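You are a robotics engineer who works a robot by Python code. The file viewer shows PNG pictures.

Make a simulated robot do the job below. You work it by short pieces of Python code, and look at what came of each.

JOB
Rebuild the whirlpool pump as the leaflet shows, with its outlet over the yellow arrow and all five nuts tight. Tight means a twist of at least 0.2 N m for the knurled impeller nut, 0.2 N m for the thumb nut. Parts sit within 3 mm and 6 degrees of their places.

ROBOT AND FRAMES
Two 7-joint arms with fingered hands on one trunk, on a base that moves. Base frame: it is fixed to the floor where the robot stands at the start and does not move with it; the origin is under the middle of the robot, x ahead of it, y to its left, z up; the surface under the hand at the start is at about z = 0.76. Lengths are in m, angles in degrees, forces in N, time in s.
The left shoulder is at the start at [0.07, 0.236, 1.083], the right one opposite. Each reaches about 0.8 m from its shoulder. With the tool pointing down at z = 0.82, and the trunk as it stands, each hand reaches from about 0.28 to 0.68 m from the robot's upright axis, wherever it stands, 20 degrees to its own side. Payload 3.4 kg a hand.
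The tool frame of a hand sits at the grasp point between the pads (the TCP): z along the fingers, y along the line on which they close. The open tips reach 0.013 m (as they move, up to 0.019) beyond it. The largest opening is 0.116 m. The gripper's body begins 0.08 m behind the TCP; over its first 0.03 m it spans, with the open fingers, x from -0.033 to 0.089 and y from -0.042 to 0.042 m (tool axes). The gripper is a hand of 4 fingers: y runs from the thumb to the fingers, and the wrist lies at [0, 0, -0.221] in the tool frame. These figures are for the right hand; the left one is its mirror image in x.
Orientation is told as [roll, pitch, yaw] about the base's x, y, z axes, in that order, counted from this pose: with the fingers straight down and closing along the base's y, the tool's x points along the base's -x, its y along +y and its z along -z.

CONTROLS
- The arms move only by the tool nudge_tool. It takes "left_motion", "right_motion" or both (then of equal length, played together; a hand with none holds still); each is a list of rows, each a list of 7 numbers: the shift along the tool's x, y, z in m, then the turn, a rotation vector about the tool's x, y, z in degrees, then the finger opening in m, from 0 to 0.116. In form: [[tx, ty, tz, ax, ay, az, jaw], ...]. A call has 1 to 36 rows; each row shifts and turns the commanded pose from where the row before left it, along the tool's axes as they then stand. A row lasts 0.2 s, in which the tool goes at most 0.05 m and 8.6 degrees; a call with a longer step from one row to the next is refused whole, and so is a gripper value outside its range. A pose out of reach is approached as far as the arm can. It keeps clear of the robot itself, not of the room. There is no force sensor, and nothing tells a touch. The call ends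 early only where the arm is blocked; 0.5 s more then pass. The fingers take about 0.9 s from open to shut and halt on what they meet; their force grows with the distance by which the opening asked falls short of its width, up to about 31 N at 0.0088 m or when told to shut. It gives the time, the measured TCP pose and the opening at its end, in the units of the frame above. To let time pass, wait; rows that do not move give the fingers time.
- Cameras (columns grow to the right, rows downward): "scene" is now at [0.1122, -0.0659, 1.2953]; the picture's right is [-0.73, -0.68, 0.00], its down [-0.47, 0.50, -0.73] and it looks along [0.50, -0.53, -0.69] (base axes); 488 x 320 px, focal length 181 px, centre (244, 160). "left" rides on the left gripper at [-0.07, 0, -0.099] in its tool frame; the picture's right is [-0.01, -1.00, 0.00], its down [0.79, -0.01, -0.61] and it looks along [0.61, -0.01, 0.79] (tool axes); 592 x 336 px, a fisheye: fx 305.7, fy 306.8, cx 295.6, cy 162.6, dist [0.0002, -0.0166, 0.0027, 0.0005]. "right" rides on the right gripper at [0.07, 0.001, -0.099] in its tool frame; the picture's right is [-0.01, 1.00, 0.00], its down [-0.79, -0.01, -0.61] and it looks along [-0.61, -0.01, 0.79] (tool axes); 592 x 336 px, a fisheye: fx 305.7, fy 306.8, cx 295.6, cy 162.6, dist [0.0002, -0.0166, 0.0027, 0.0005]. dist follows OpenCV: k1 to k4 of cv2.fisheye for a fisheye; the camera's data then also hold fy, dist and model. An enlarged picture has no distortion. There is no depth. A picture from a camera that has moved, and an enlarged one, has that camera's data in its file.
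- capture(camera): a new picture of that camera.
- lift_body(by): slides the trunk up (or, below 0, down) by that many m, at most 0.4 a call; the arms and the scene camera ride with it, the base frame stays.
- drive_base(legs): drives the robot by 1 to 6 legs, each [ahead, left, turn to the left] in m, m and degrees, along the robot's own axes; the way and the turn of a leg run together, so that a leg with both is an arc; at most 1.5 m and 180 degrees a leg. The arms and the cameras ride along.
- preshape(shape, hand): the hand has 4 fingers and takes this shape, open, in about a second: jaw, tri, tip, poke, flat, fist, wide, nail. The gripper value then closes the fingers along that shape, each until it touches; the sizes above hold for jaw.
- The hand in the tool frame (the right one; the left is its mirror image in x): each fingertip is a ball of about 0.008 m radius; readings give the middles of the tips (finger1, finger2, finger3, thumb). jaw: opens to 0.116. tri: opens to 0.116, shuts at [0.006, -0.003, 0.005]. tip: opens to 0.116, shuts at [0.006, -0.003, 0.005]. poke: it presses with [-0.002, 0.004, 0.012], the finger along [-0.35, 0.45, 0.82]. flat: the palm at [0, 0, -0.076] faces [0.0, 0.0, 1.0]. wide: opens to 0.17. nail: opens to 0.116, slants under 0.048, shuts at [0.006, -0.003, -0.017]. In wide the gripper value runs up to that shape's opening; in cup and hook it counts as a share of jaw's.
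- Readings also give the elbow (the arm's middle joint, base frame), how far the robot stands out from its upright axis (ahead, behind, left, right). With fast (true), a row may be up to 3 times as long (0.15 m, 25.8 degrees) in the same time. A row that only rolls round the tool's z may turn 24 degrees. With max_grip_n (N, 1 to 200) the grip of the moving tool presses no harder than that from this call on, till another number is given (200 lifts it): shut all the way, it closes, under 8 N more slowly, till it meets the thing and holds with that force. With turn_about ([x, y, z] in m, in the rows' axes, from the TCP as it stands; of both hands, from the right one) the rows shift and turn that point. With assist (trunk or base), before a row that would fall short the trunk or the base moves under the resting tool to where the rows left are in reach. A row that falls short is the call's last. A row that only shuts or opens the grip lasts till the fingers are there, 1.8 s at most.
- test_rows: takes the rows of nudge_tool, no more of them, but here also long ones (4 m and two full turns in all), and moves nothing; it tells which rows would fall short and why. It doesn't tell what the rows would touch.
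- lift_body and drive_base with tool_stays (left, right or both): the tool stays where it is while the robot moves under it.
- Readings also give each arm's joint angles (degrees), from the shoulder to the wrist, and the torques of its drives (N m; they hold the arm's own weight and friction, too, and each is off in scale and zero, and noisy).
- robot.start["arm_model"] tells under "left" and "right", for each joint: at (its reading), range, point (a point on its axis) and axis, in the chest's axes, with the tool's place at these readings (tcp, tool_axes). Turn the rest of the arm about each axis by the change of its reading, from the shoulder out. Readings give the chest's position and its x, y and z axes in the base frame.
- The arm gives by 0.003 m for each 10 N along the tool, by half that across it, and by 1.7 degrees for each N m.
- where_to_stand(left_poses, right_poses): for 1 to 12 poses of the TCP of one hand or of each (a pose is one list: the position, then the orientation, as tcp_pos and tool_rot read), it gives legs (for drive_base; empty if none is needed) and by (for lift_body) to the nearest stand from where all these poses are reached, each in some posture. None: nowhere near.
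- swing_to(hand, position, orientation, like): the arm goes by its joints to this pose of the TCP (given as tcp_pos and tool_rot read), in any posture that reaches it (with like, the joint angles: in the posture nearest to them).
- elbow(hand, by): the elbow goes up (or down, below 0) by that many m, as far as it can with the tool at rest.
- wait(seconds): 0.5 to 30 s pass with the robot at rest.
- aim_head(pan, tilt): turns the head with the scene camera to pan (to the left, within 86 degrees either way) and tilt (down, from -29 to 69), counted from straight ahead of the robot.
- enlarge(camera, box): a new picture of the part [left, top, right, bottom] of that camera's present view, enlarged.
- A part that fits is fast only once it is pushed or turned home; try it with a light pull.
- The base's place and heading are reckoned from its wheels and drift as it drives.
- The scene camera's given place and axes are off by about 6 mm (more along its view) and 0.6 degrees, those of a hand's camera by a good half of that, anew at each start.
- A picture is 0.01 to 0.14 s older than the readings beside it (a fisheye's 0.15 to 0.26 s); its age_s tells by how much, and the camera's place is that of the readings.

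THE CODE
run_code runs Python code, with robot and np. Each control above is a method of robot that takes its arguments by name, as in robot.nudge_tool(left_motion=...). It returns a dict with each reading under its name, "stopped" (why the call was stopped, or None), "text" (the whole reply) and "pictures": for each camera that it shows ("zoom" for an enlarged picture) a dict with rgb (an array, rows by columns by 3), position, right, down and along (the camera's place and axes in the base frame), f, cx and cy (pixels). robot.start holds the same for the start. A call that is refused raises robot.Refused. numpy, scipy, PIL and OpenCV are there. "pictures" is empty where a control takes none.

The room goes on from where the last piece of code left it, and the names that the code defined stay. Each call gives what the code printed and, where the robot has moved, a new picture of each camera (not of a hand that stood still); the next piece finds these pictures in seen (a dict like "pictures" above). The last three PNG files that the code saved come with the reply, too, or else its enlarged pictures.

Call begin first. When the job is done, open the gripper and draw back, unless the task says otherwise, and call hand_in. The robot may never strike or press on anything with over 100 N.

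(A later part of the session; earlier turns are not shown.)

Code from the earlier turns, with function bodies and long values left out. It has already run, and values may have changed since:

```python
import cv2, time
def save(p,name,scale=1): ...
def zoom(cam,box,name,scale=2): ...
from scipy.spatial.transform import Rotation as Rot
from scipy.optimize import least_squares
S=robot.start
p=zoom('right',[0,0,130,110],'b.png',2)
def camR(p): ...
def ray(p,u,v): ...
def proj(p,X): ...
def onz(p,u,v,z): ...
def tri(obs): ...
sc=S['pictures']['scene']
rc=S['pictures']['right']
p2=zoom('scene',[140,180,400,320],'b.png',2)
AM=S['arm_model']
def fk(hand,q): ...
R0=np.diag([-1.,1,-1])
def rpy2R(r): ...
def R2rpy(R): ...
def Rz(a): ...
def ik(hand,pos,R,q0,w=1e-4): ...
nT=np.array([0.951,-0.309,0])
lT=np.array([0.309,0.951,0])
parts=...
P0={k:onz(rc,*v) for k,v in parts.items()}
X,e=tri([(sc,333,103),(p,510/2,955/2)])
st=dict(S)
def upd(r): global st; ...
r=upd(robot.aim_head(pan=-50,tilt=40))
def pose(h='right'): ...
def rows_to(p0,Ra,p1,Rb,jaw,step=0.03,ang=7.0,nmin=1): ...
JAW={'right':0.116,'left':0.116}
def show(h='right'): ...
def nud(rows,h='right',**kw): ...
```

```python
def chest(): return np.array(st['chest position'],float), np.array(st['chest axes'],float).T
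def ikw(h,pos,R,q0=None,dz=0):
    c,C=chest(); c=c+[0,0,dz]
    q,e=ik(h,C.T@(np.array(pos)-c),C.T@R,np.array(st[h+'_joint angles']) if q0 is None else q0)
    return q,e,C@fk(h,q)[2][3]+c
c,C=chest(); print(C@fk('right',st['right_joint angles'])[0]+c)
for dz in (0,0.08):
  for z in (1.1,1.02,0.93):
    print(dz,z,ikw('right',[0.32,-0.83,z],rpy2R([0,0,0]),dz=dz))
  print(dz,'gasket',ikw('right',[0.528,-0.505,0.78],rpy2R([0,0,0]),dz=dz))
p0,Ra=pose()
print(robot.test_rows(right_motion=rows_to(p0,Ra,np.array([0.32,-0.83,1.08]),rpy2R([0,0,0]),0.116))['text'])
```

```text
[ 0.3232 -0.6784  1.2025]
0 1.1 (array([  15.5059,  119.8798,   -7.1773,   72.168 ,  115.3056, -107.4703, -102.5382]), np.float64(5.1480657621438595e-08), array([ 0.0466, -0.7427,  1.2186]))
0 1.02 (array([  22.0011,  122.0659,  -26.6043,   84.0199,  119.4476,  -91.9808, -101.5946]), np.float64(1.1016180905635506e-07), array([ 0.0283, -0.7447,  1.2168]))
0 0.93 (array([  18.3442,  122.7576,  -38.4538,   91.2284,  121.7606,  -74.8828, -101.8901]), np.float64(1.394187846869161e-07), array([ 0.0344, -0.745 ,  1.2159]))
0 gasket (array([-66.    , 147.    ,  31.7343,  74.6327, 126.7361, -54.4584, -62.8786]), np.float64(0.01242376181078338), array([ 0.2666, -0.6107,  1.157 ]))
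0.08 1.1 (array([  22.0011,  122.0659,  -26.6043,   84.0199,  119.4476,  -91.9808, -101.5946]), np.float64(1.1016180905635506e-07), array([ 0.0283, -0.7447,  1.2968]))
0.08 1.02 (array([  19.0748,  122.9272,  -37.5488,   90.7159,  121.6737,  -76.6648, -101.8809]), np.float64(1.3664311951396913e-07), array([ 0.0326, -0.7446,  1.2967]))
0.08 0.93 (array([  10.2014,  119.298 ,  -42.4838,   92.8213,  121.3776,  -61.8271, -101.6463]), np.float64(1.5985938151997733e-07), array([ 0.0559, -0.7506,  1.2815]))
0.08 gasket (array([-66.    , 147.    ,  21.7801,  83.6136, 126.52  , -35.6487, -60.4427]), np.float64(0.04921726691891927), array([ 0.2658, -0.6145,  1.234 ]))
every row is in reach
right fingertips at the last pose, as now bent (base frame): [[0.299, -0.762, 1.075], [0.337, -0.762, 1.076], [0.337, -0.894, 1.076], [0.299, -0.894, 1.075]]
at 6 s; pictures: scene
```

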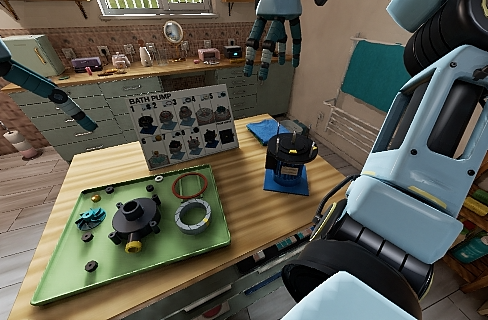

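```python
rng=np.random.default_rng(0)
def allik(h,pos,R,n=40,dz=0):
    rg=np.array(AM[h]['range']); out=[]
    for i in range(n):
        q0=rng.uniform(rg[:,0],rg[:,1]); q,e,el=ikw(h,pos,R,q0,dz)
        if e<1e-3: out.append((q,el,np.min(np.minimum(q-rg[:,0],rg[:,1]-q)[:6])))
    out.sort(key=lambda a:-a[2]); return out
for nm,pos in (('gasket',[0.528,-0.505,0.78]),('cover',[0.51,-0.31,0.82]),('pump',[0.32,-0.83,0.96]),('pump hi',[0.32,-0.83,1.08])):
    print(nm)
    for q,el,m in allik('right',pos,rpy2R([0,0,0]))[:9]: print(np.round(q),el,round(m))
```

```text
gasket
[ 78.  43. -86.  68. -96.  83. 122.] [ 0.2585 -0.642   1.0405] 32
[ 78.  43. -86.  68.  84. -83. -58.] [ 0.2584 -0.6421  1.0402] 32
[  50.   29.  -30.   68.   42. -105.  -69.] [ 0.2428 -0.5954  0.9428] 10
[  49.   27.  -26.   68. -141.  106.  110.] [ 0.2418 -0.5881  0.937 ] 9
[  47.   22.  -19.   68. -149.  109.  106.] [ 0.2402 -0.5719  0.9264] 6
[  46.   19.  -15.   68.   26. -110.  -77.] [ 0.2393 -0.5612  0.9211] 5
[  46.   19.  -14.   68. -155.  110.  103.] [ 0.2392 -0.5601  0.9206] 5
[  45.    0.   12.   68.  -10. -113.  -95.] [ 0.2377 -0.4836  0.9108] 2
[  45.   14.   -8.   68. -163.  112.   99.] [ 0.2382 -0.5421  0.9142] 1
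cover
[  94.   17. -106.   62.  -79.   79.  141.] [ 0.2982 -0.5228  1.0942] 36
[  99.   15. -115.   62.  -71.   75.  139.] [ 0.2972 -0.5163  1.1125] 32
[ 100.   15. -116.   62.  110.  -74.  -41.] [ 0.2969 -0.515   1.1155] 31
[ 80.  18. -81.  62.  79. -91. -40.] [ 0.2951 -0.5262  1.0414] 24
[  78.   17.  -76.   62. -105.   93.  140.] [ 0.2936 -0.5245  1.0318] 22
[  74.   16.  -69.   62. -111.   96.  139.] [ 0.2908 -0.5205  1.0176] 19
[ 106.   10. -131.   62.  -56.   68.  136.] [ 0.2925 -0.4983  1.1422] 16
[  64.   10.  -49.   62. -131.  105.  133.] [ 0.2791 -0.4992  0.9799] 10
[ 110.    7. -138.   62.  -48.   65.  133.] [ 0.289  -0.4871  1.1542] 9
pump
[ 29. 117. -36.  89. -66.  86.  81.] [ 0.024  -0.7575  1.1908] 29
[142.  12. 114.  89.  33.  66.  20.] [ 0.2048 -0.5658  1.2807] 28
[ 134.    9.  108.   90. -136.  -71. -166.] [ 0.2299 -0.5494  1.2595] 28
[ 36. 113. -38.  89. 109. -90. -97.] [ 0.0222 -0.7655  1.1696] 25
[ 37. 113. -38.  89. 108. -91. -97.] [ 0.0221 -0.7665  1.1667] 24
[104.   6.  84.  89.  77.  95.   0.] [ 0.2899 -0.5284  1.1487] 20
[ 47. 108. -43.  89. 102. -96. -96.] [ 0.0228 -0.7727  1.1442] 19
[101.   6.  81.  89.  79.  97.  -0.] [ 0.2924 -0.5296  1.1375] 18
[  59.  105.  -50.   89.   98. -100.  -95.] [ 0.0252 -0.7764  1.1247] 15
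pump hi
[153.  12. 113.  76.  21.  83.  29.] [ 0.1634 -0.5686  1.311 ] 17
[ 15. 127. -18.  76. -55.  98.  75.] [ 0.0388 -0.7285  1.2417] 17
[124.   8.  82.  76.  58. 100.   9.] [ 0.2504 -0.5408  1.2347] 15
[ 16. 125. -17.  76. -58. 100.  76.] [ 0.0387 -0.7334  1.2346] 15
[ 122.    8.   81.   76. -120. -101. -172.] [ 0.2544 -0.5413  1.2284] 14
[  18.  121.  -14.   76.  118. -103. -103.] [ 0.0394 -0.7417  1.2212] 12
[160.  15. 121.  76.   9.  81.  36.] [ 0.136  -0.5876  1.3198] 10
[163.  17. 124.  76.   5.  81.  39.] [ 0.1275 -0.5944  1.3212] 7
[  6. 141. -30.  76. -37.  89.  65.] [ 0.0509 -0.6875  1.2863] 6
at 6 s; pictures: none, as the robot has not moved
```

```python
def goto(pos,rpy=None,jaw=None,h='right',step=0.03,ang=7.0,R=None,fix=0,tol=0.0003,**kw):
    p0,Ra=pose(h); jaw=JAW[h] if jaw is None else jaw
    Rb=R if R is not None else (Ra if rpy is None else rpy2R(rpy if np.ndim(rpy) else [0,0,rpy]))
    pos=np.array(pos,float)
    r=nud(rows_to(p0,Ra,pos,Rb,jaw,step,ang),h,**kw)
    for i in range(fix):
        if r.get('stopped'): break
        p0,Ra=pose(h)
        if np.linalg.norm(p0-pos)<tol and np.degrees(Rot.from_matrix(Ra.T@Rb).magnitude())<0.2: break
        r=nud(rows_to(p0,Ra,pos,Rb,jaw,step,ang),h,**kw)
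    return r
V={}
def snap(name,cam='right',box=None,fn=None,scale=2):
    r=robot.enlarge(camera=cam,box=box) if box is not None else robot.capture(camera=cam)
    p=r['pictures']['zoom' if box is not None else cam]
    p['tcp']=pose(cam) if cam!='scene' else None; p['cam']=cam
    V[name]=p
    if fn: save(p,fn,scale)
    return p
r=goto([0.32,-0.83,1.08],0); show(); print(r['text'],r['pictures'].keys())
r=goto([0.32,-0.83,1.08],0); show()
r=goto([0.32,-0.83,1.08],0); show()
```

```text
t 7.7 right [0.3197, -0.8292, 1.0796] [0.1, 0.0, 0.0] open 0.116 q [17.7, 124.1, -16.4, 76.7, 120.9, -100.8, -103.1] tq [4.06, 10.91, 4.93, -3.12, -0.11, 0.08, 0.0] elb [0.0365, -0.7344, 1.2307]
time_s: 7.7
left_tcp_pos: [0.3798, -0.2616, 1.1741]
left_tool_rot: [0.1, 0.1, 7.3]
left_opening: 0.1159
left_shape: jaw
left_fingertips: [[-0.0193, 0.0662, 0.0056], [0.019, 0.0666, 0.0052], [0.02, -0.0662, 0.0043], [-0.0196, -0.0657, 0.005]]
left_joint angles: [130.2, -9.8, -92.2, 36.9, -57.0, 115.1, -36.6]
left_joint torques: [12.34, 4.08, 2.78, -2.05, 0.03, -0.07, 0.0]
left_elbow: [0.1754, -0.0805, 1.2534]
right_tcp_pos: [0.3197, -0.8292, 1.0796]
right_tool_rot: [0.1, 0.0, 0.0]
right_opening: 0.116
right_shape: jaw
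right_fingertips: [[0.0188, 0.0668, 0.005], [-0.0187, 0.0664, 0.0042], [-0.0194, -0.0663, 0.005], [0.0191, -0.0666, 0.0048]]
right_joint angles: [17.7, 124.1, -16.4, 76.7, 120.9, -100.8, -103.1]
right_joint torques: [4.06, 10.91, 4.93, -3.12, -0.11, 0.08, 0.0]
right_elbow: [0.0365, -0.7344, 1.2307]
right joints allow a turn about the tool's z of: [290.0, -70.0]
trunk travel left (down, up): [-0.589, 0.351]
robot x, y, heading: [-0.0787, -0.2803, 7.5]
stands out: [0.55, 0.263, 0.295, 0.674]
chest position: [-0.0733, -0.2814, 1.0829]
chest axes: [[0.9917, 0.1283, -0.0021], [-0.1283, 0.9917, 0.002], [0.0023, -0.0017, 1.0]]
head pan, tilt: [-50.0, 40.1] dict_keys([])
t 9.3 right [0.3194, -0.8281, 1.0815] [0.0, -0.1, -0.1] open 0.116 q [17.9, 124.2, -16.3, 76.8, 120.9, -101.0, -102.9] tq [4.51, 11.89, 5.38, -3.16, 0.04, -0.05, -0.01] elb [0.0315, -0.7395, 1.2322]
t 9.8 right [0.3195, -0.8312, 1.0791] [0.1, 0.0, -0.1] open 0.116 q [17.7, 124.0, -16.4, 76.6, 120.7, -100.9, -103.1] tq [3.56, 10.98, 5.16, -3.18, -0.06, 0.06, 0.03] elb [0.0386, -0.7331, 1.2283]
at 10 s; pictures: scene, right
```

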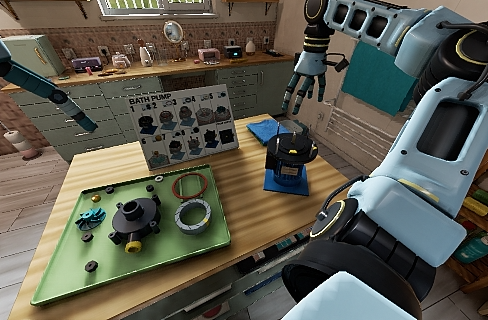

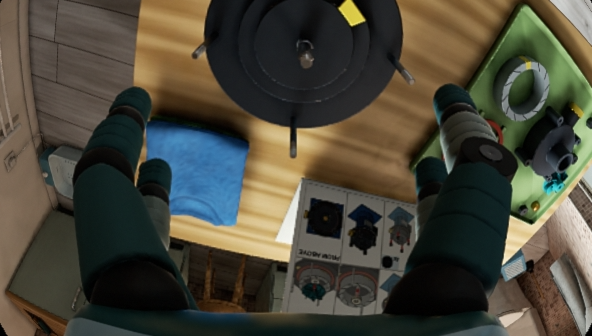

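```python
def trk(pa,pb):
    a=cv2.cvtColor(pa['rgb'],cv2.COLOR_RGB2GRAY).astype(np.float32); b=cv2.cvtColor(pb['rgb'],cv2.COLOR_RGB2GRAY).astype(np.float32)
    return cv2.phaseCorrelate(a,b,cv2.createHanningWindow(a.shape[::-1],cv2.CV_32F))[0]
BX=[255,0,355,100]
pa=snap('t0',box=BX); X0=np.array([0.322,-0.825,0.95])
def rep(tag):
    pb=snap('t1',box=BX); d=np.array(trk(pa,pb)); pr=(proj(pb,X0)-proj(pa,X0))[0]
    print(tag,st['time_s'],st['right_tcp_pos'],st['right_tool_rot'],'img',d.round(1),'pred',pr.round(1),pb['position'])
print(pa['f'])
Z=[0,0,0,0,0,0,0.116]
rep('same')
for i in range(3): nud([Z]); rep('zero')
upd(robot.wait(seconds=1)); rep('wait')
nud([Z]*5); rep('zero5')
for i in range(4): nud([[0,0.001,0,0,0,0,0.116]]); rep('+y1')
for i in range(4): nud([[0,-0.001,0,0,0,0,0.116]]); rep('-y1')
for i in range(3): nud([[0.001,0,0,0,0,0,0.116]]); rep('+x1')
for i in range(3): nud([[-0.001,0,0,0,0,0,0.116]]); rep('-x1')
save(V['t1'],'a.png',1.5)
```

```text
1523.0
same 9.8 [0.3195, -0.8312, 1.0791] [0.1, 0.0, -0.1] img [-0. -0.] pred [0. 0.] [ 0.2496 -0.829   1.1766]
zero 10.1 [0.3195, -0.8311, 1.0791] [0.0, 0.0, -0.1] img [ 7.6 -2. ] pred [-1.6 -0.4] [ 0.2496 -0.8287  1.1767]
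zero 10.4 [0.3196, -0.8311, 1.0791] [0.0, 0.0, -0.1] img [ 6.5 -1.6] pred [-0.9 -0.6] [ 0.2496 -0.8288  1.1767]
zero 10.7 [0.3195, -0.8311, 1.0792] [0.0, 0.0, -0.1] img [ 6.7 -1.7] pred [-0.9 -0.4] [ 0.2496 -0.8288  1.1767]
wait 11.7 [0.3195, -0.8311, 1.0792] [0.0, 0.0, -0.1] img [ 6.9 -1.8] pred [-0.8 -0.6] [ 0.2496 -0.8288  1.1767]
zero5 12.8 [0.3195, -0.8311, 1.0792] [0.0, 0.0, -0.1] img [ 6.9 -1.6] pred [-0.8 -0.4] [ 0.2496 -0.8288  1.1767]
+y1 13.2 [0.3195, -0.8311, 1.0792] [0.0, 0.0, -0.1] img [ 6.4 -1.6] pred [-1.5 -0.4] [ 0.2496 -0.8287  1.1767]
+y1 13.9 [0.3198, -0.8282, 1.0795] [0.0, -0.1, -0.2] img [-1.6  2.7] pred [-10.9  -3.7] [ 0.2493 -0.8274  1.1793]
+y1 14.3 [0.3198, -0.8281, 1.0795] [0.0, 0.0, -0.1] img [-8.7 -0.6] pred [-11.4  -3.2] [ 0.2493 -0.8274  1.1793]
+y1 14.9 [0.3185, -0.8263, 1.0801] [0.0, -0.1, -0.2] img [-13.1   0. ] pred [-32.7  -6.8] [ 0.2498 -0.8241  1.1778]
-y1 15.4 [0.3204, -0.8275, 1.0788] [0.1, 0.0, -0.1] img [-22.2   0.2] pred [-17.8  -5.6] [ 0.2496 -0.8264  1.1788]
-y1 15.8 [0.3191, -0.8279, 1.0803] [0.1, 0.0, -0.1] img [-15.3   0.6] pred [-18.1  -4. ] [ 0.2494 -0.8264  1.1786]
-y1 16.2 [0.3182, -0.8278, 1.08] [0.1, 0.0, -0.1] img [-7.7  0.5] pred [-5.5 -6.1] [ 0.2497 -0.8283  1.1784]
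-y1 16.6 [0.32, -0.8292, 1.0794] [0.1, 0.0, -0.1] img [-0.5  0.5] pred [ 3.  -0.4] [ 0.2495 -0.8293  1.1768]
+x1 17.1 [0.3181, -0.8308, 1.0805] [0.1, -0.1, -0.1] img [7.3 2.4] pred [-1.1  8.3] [ 0.2481 -0.8289  1.1773]
+x1 17.6 [0.317, -0.8306, 1.0794] [0.0, 0.0, -0.1] img [12.  11.3] pred [-0.3  5.6] [ 0.2479 -0.829   1.1779]
+x1 18.3 [0.3177, -0.8289, 1.0795] [0.1, 0.0, -0.1] img [ 9.3 18.4] pred [10.2 17.7] [ 0.2462 -0.8305  1.1777]
-x1 18.8 [0.3162, -0.8302, 1.0799] [0.0, 0.0, -0.1] img [12.  23.3] pred [-3.5  9.6] [ 0.2475 -0.8289  1.178 ]
-x1 19.3 [0.318, -0.831, 1.0805] [0.1, 0.0, -0.1] img [10.1 14. ] pred [ 3.1 -0.7] [ 0.249  -0.8294  1.1783]
-x1 19.9 [0.3194, -0.8303, 1.0797] [0.1, 0.0, -0.1] img [12.4  8.3] pred [ 7.  -6.3] [ 0.2496 -0.8302  1.179 ]
at 20 s; pictures: scene, a.png
```

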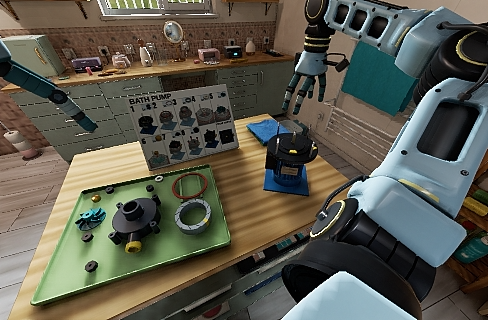

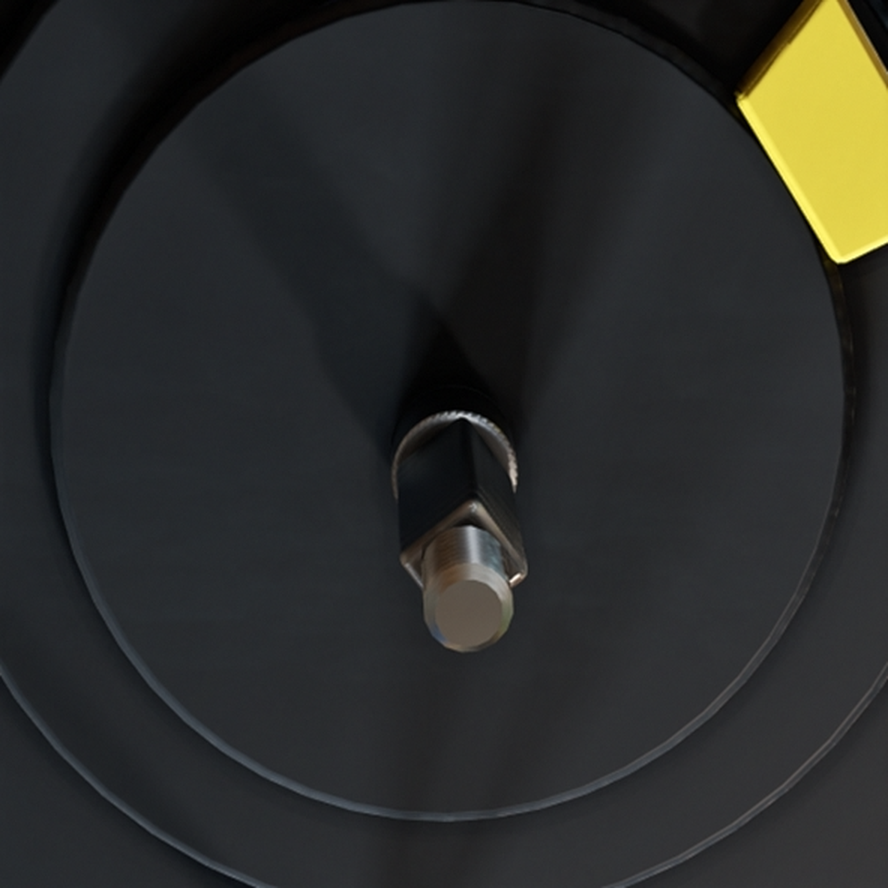

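```python
CMD={'right':[np.array([0.3192,-0.8305,1.0797]),rpy2R([0.05,0,-0.1])],'left':list(pose('left'))}
RES={'right':[],'left':[]}
def nud(rows,h='right',**kw):
    r=None
    for i in range(0,len(rows),36):
        part=rows[i:i+36]
        r=upd(robot.nudge_tool(**{h+'_motion':part},**kw)); JAW[h]=part[-1][6]
        p,R=CMD[h]
        for w in part:
            p=p+R@np.array(w[:3]); R=R@Rot.from_rotvec(np.radians(w[3:6])).as_matrix()
        CMD[h]=[p,R]; pm,Rm=pose(h)
        e=np.r_[pm-p,np.degrees(Rot.from_matrix(Rm@R.T).as_rotvec())]; RES[h].append(e)
        if r.get('stopped') or np.linalg.norm(e[:3])>0.005 or np.linalg.norm(e[3:])>2:
            print('DEVIATION',e,[l for l in r['text'].split('\n') if not l.startswith(('left_','right_','trunk','robot x','stands','chest','head','time_s'))]); r['bad']=True
            if r.get('stopped') or np.linalg.norm(e[:3])>0.012: break
    return r
def goto(pos,rpy=None,jaw=None,h='right',step=0.03,ang=7.0,R=None,nmin=1,**kw):
    p0,Ra=CMD[h]; jaw=JAW[h] if jaw is None else jaw
    Rb=R if R is not None else (Ra if rpy is None else rpy2R(rpy if np.ndim(rpy) else [0,0,rpy]))
    return nud(rows_to(p0,Ra,np.array(pos,float),Rb,jaw,step,ang,nmin),h,**kw)
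def settle(t=0.5): upd(robot.wait(seconds=t))
def snap(name,cam='right',box=None,fn=None,scale=2):
    r=robot.enlarge(camera=cam,box=[float(b) for b in box]) if box is not None else robot.capture(camera=cam)
    p=r['pictures']['zoom' if box is not None else cam]
    if cam!='scene': p['tcp']=pose(cam); p['cmd']=[a.copy() for a in CMD[cam]]
    p['cam']=cam; V[name]=p
    if fn: save(p,fn,scale)
    return p
PC=np.array([0.322,-0.828,0.0])
def viewpose(yaw,off=0.035,z=1.05): return PC+Rz(yaw)@np.array([-off,0,0])+[0,0,z]
goto(viewpose(0),0); settle(); show(); p=snap('p0',box=[170,0,420,250],fn='a.png')
goto(viewpose(-90),-90); settle(); show(); p=snap('p90',box=[170,0,420,250],fn='b.png')
print(np.array(RES['right']))
```

```text
t 21.3 right [0.2875, -0.8264, 1.0502] [0.1, 0.0, -0.1] open 0.116 q [31.6, 125.8, -30.3, 87.8, 119.8, -96.9, -101.7] tq [2.51, 9.74, 5.31, -3.3, -0.04, -0.01, -0.03] elb [-0.0034, -0.7401, 1.2191]
t 24.9 right [0.3218, -0.7914, 1.049] [-0.4, -0.3, -89.5] open 0.116 q [17.1, 131.8, -24.1, 88.5, 129.3, -89.8, -9.9] tq [4.35, 9.96, 5.05, -3.81, 0.0, 0.01, -0.09] elb [0.0248, -0.7152, 1.2564]
[[ 0.0008  0.0017  0.     -0.0001 -0.1    -0.1   ]
 [-0.0001  0.0016 -0.001  -0.2008  0.2995  0.2995]]
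at 25 s; pictures: scene, right, a.png, b.png
```

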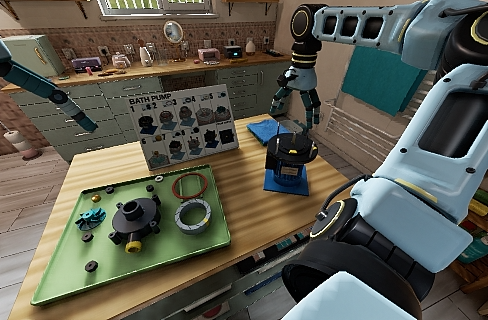

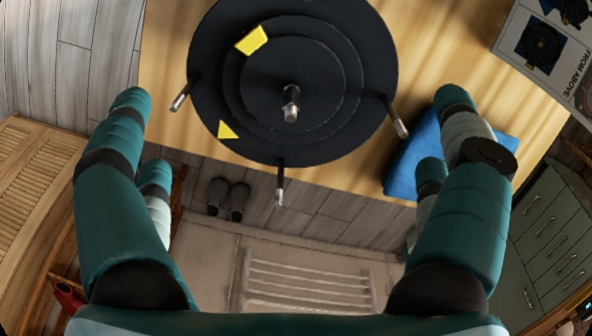

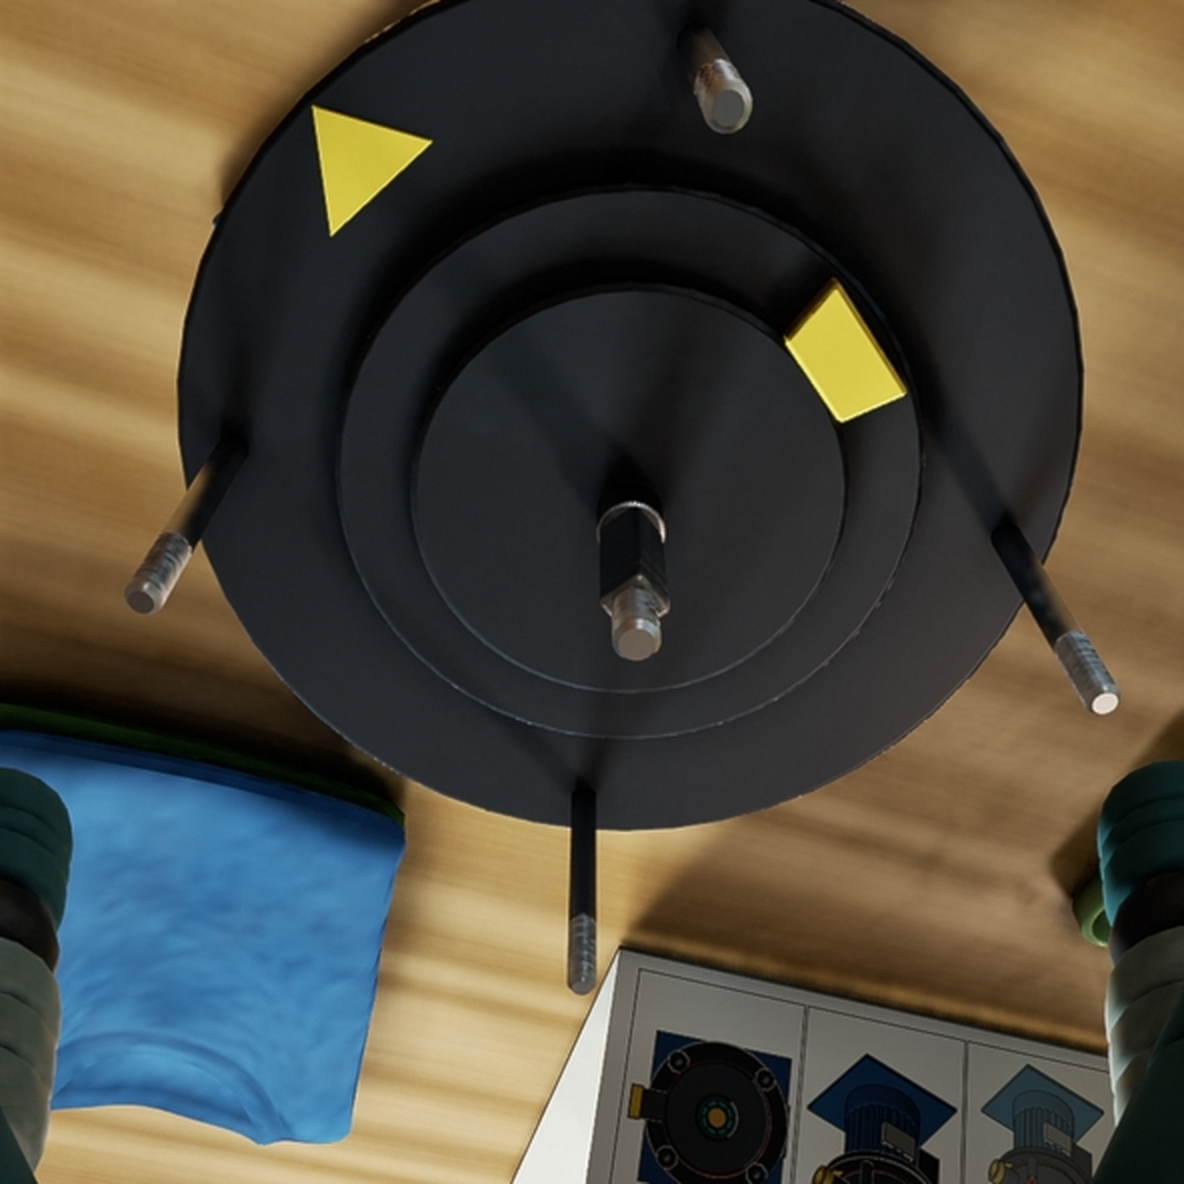

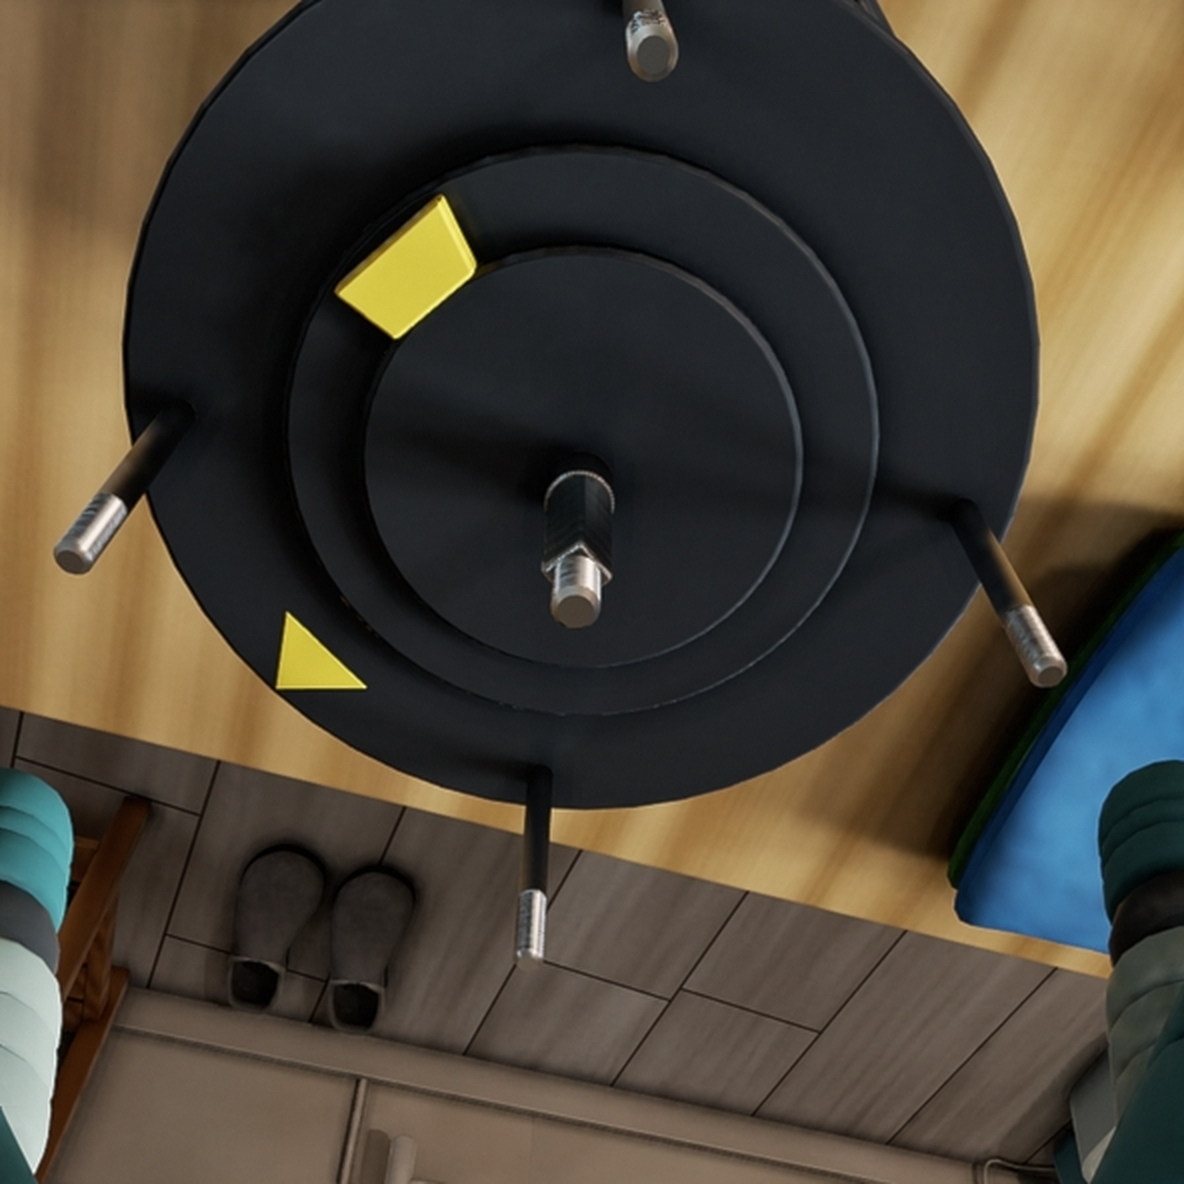

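```python
goto(viewpose(-180),-180); settle(); show(); p=snap('p180',box=[170,0,420,250],fn='a.png')
goto(viewpose(-265),-265); settle(); show(); p=snap('p265',box=[170,0,420,250],fn='b.png')
goto(viewpose(-135,0.04,1.06),-135); settle(); show(); p=snap('p135',box=[170,0,420,250],fn='c.png')
print(np.array(RES['right']))
```

```text
t 28.6 right [0.3561, -0.8276, 1.0499] [0.1, -0.2, -179.6] open 0.116 q [1.7, 131.7, -19.6, 72.9, 134.2, -88.9, 71.4] tq [5.96, 11.38, 4.31, -4.48, -0.01, 0.1, -0.06] elb [0.0741, -0.7104, 1.2569]
t 32.2 right [0.3251, -0.8627, 1.0496] [0.1, -0.1, 95.3] open 0.116 q [6.8, 132.2, -28.0, 71.5, 135.1, -88.9, 149.7] tq [4.62, 12.23, 4.34, -4.34, -0.03, 0.07, -0.06] elb [0.056, -0.7118, 1.2578]
t 37.0 right [0.3507, -0.7989, 1.0594] [0.0, -0.3, -134.8] open 0.116 q [11.7, 120.0, -8.2, 79.6, 118.0, -99.7, 39.0] tq [5.27, 11.7, 5.47, -2.93, 0.01, 0.06, -0.01] elb [0.0543, -0.7425, 1.2165]
[[ 0.0008  0.0017  0.     -0.0001 -0.1    -0.1   ]
 [-0.0001  0.0016 -0.001  -0.2008  0.2995  0.2995]
 [-0.001   0.0005  0.     -0.1005  0.1997  0.3002]
 [-0.0002 -0.     -0.0004  0.0996  0.009   0.3   ]
 [ 0.0004  0.0009 -0.0006 -0.2125  0.2118  0.2   ]]
at 37 s; pictures: scene, right, a.png, b.png, c.png
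```

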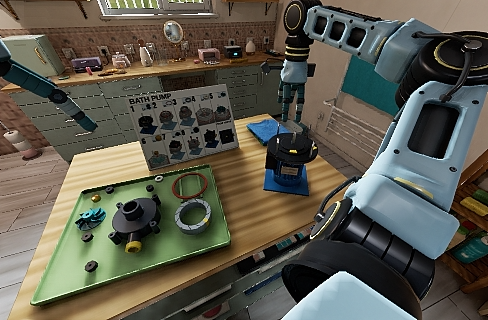

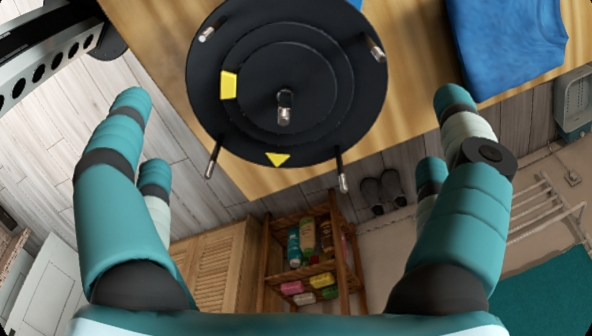

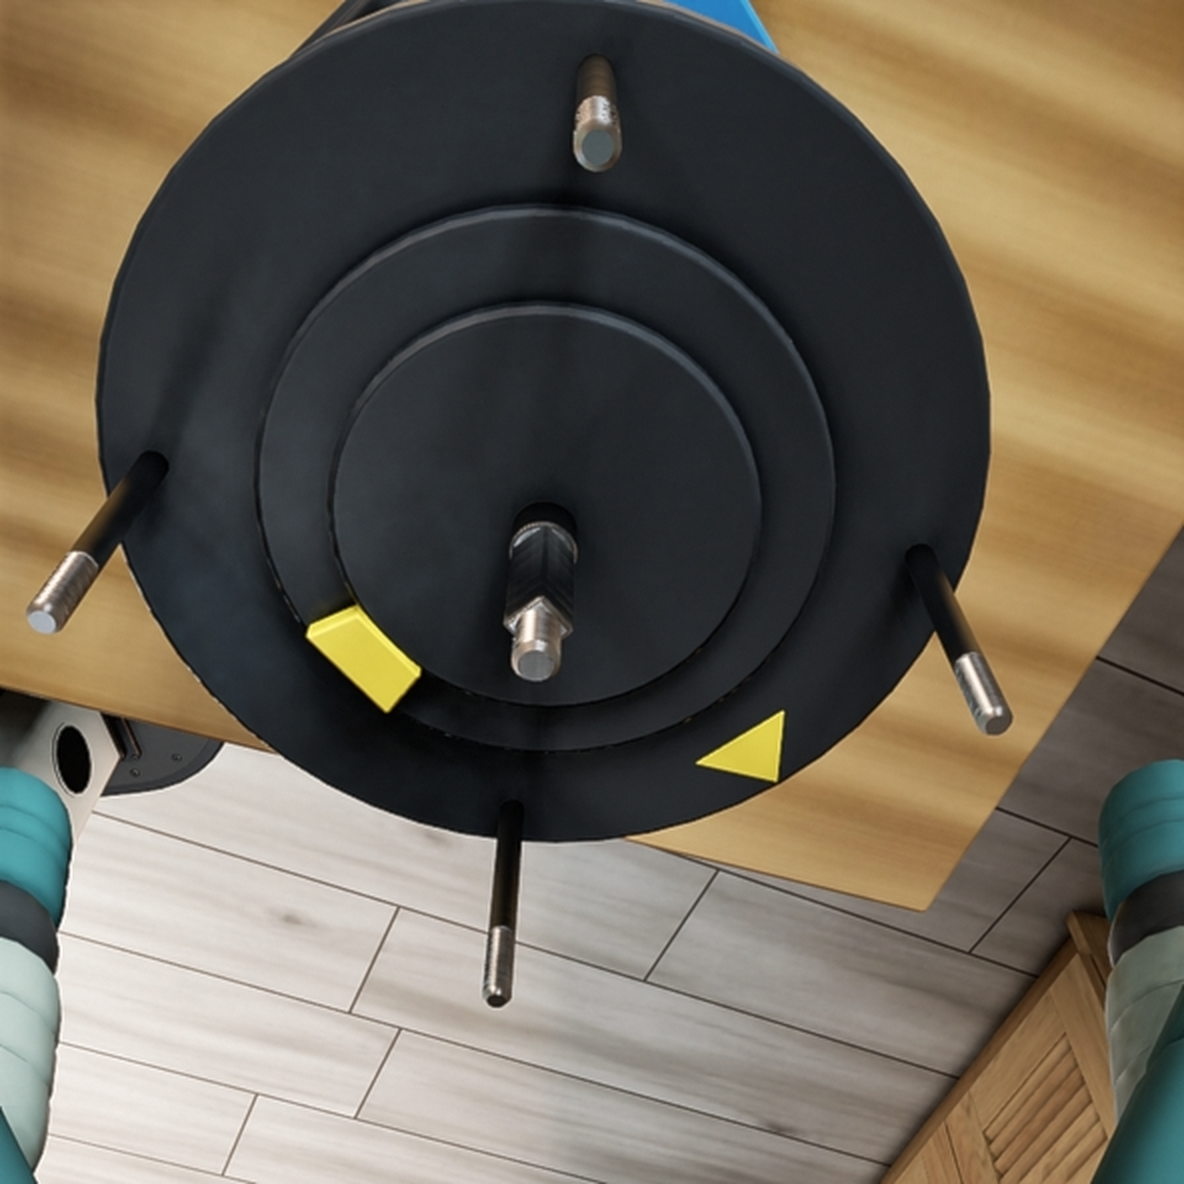

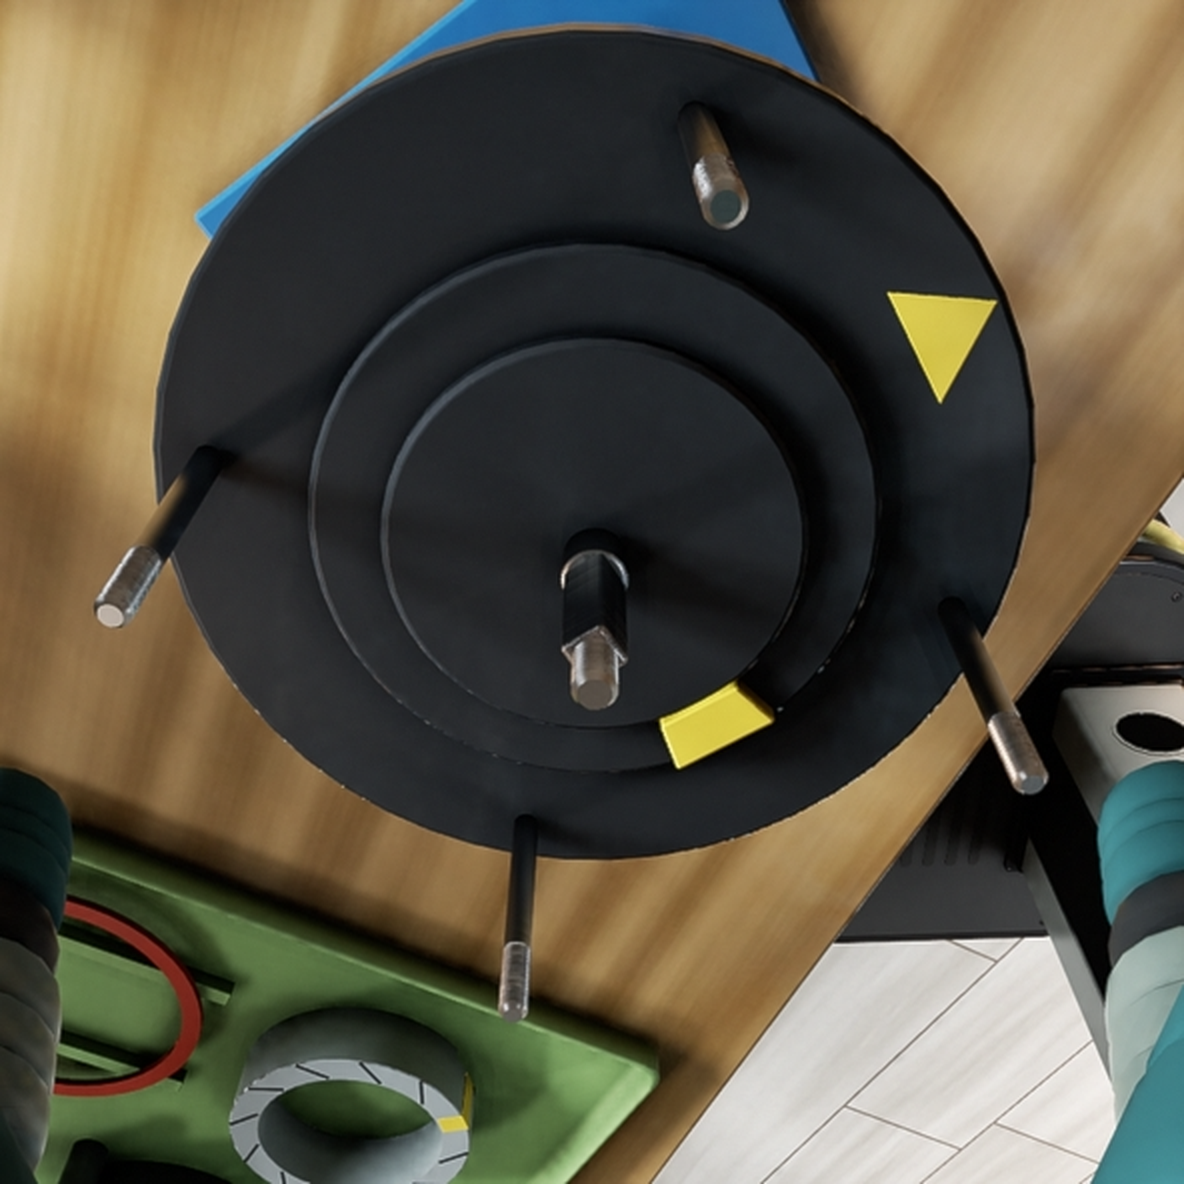

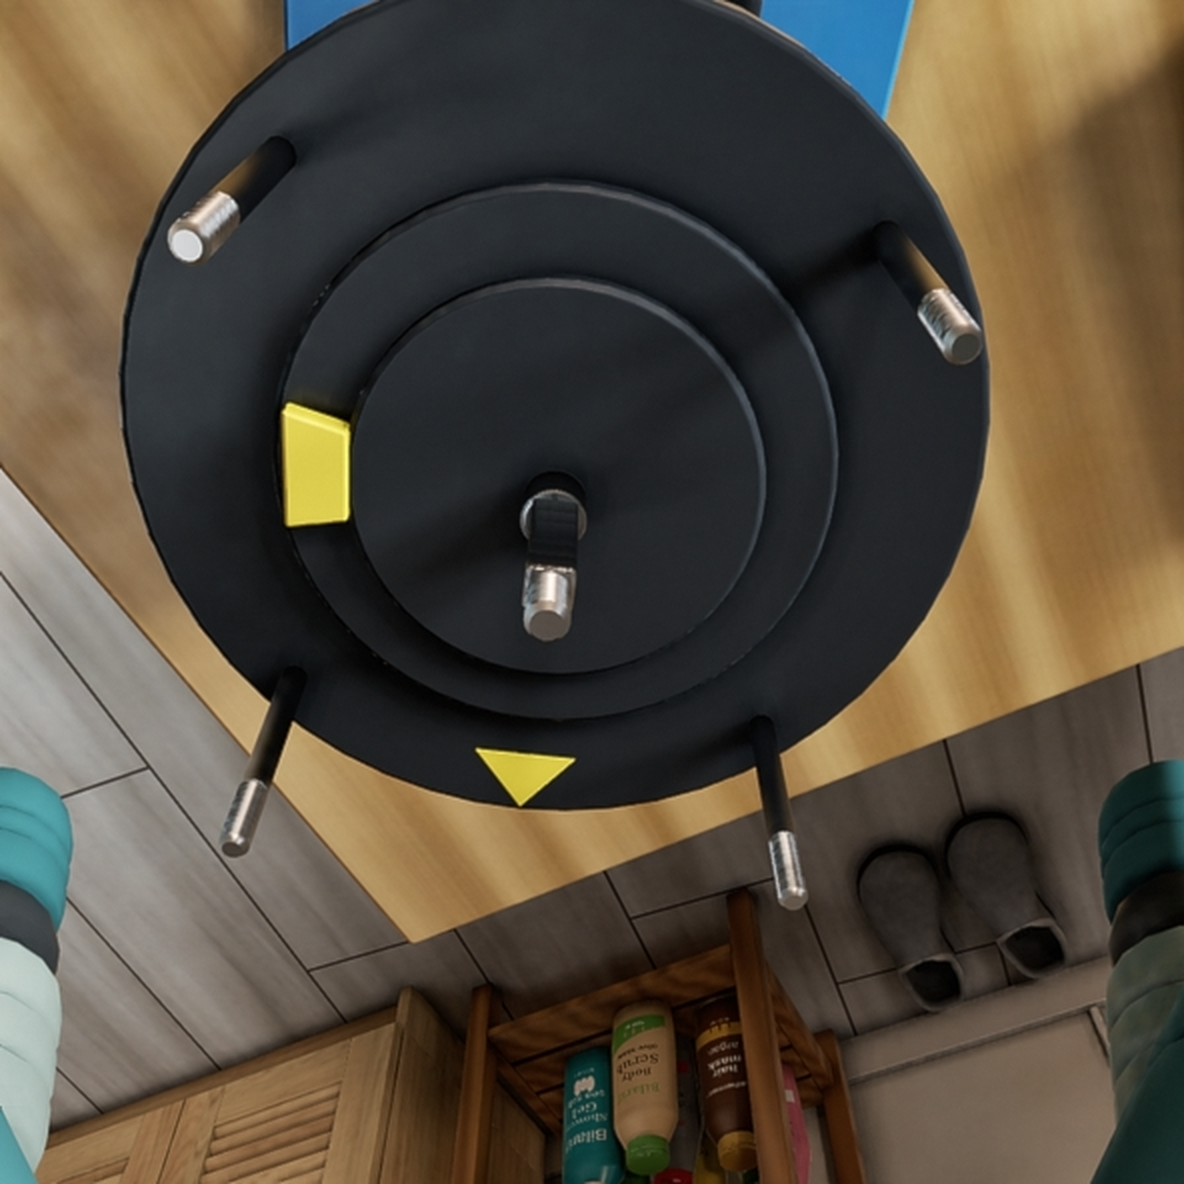

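```python
def tiltpose(yaw,rx,ry,off=0.035,d=0.115,c=None):
    R=rpy2R([0,0,yaw])@Rot.from_euler('xy',[rx,ry],degrees=True).as_matrix()
    c=PC+[0,0,0.95] if c is None else c
    return c+R@np.array([off,0,-d]),R
for nm,(y,rx,ry),fn in (('pa',(-60,24,0),'a.png'),('pb',(-60,-24,0),'b.png'),('pc',(-60,0,-24),'c.png')):
    pp,R=tiltpose(y,rx,ry); p0,Ra=CMD['right']
    t=robot.test_rows(right_motion=rows_to(p0,Ra,pp,R,0.116))['text']; print(pp,t[:250])
    if 'every row is in reach' not in t: continue
    goto(pp,R=R); settle(); show(); snap(nm,box=[170,0,420,250],fn=fn)
print(np.array(RES['right'])[-3:])
```

```text
[ 0.345  -0.7743  1.0551] every row is in reach
right fingertips at the last pose, as now bent (base frame): [[0.386, -0.729, 1.023], [0.405, -0.762, 1.023], [0.301, -0.822, 1.077], [0.281, -0.789, 1.076]]
t 40.5 right [0.3452, -0.7733, 1.0536] [-24.2, 0.1, -59.8] open 0.116 q [-12.5, 130.1, 3.1, 77.2, 118.0, -108.6, -32.7] tq [7.73, 9.58, 4.4, -3.74, -0.21, -0.25, 0.04] elb [0.1178, -0.7034, 1.249]
[ 0.264  -0.8211  1.0551] every row is in reach
right fingertips at the last pose, as now bent (base frame): [[0.308, -0.773, 1.076], [0.328, -0.806, 1.077], [0.223, -0.867, 1.023], [0.204, -0.834, 1.023]]
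t 43.6 right [0.2632, -0.8214, 1.0546] [24.0, 0.0, -59.8] open 0.116 q [63.7, 130.1, -51.3, 95.2, 126.7, -89.3, -47.0] tq [-0.48, 5.03, 5.88, -2.31, 0.22, 0.24, 0.0] elb [-0.0825, -0.7413, 1.1656]
[ 0.2826 -0.7598  1.0408] every row is in reach
right fingertips at the last pose, as now bent (base frame): [[0.332, -0.714, 1.027], [0.349, -0.744, 1.043], [0.235, -0.81, 1.043], [0.218, -0.78, 1.028]]
t 45.6 right [0.2835, -0.7608, 1.0395] [0.0, -24.0, -60.1] open 0.116 q [48.8, 133.2, -33.6, 124.6, 102.1, -85.4, -16.2] tq [1.78, 6.09, 4.84, -3.97, -0.35, 0.15, -0.06] elb [-0.0631, -0.7285, 1.2154]
[[ 0.0001  0.0012 -0.0015  0.0865  0.0502  0.3   ]
 [-0.0007 -0.0002 -0.0004 -0.      0.      0.2   ]
 [ 0.0008 -0.0013 -0.0014 -0.1323  0.0291 -0.0408]]
at 46 s; pictures: scene, right, a.png, b.png, c.png
```

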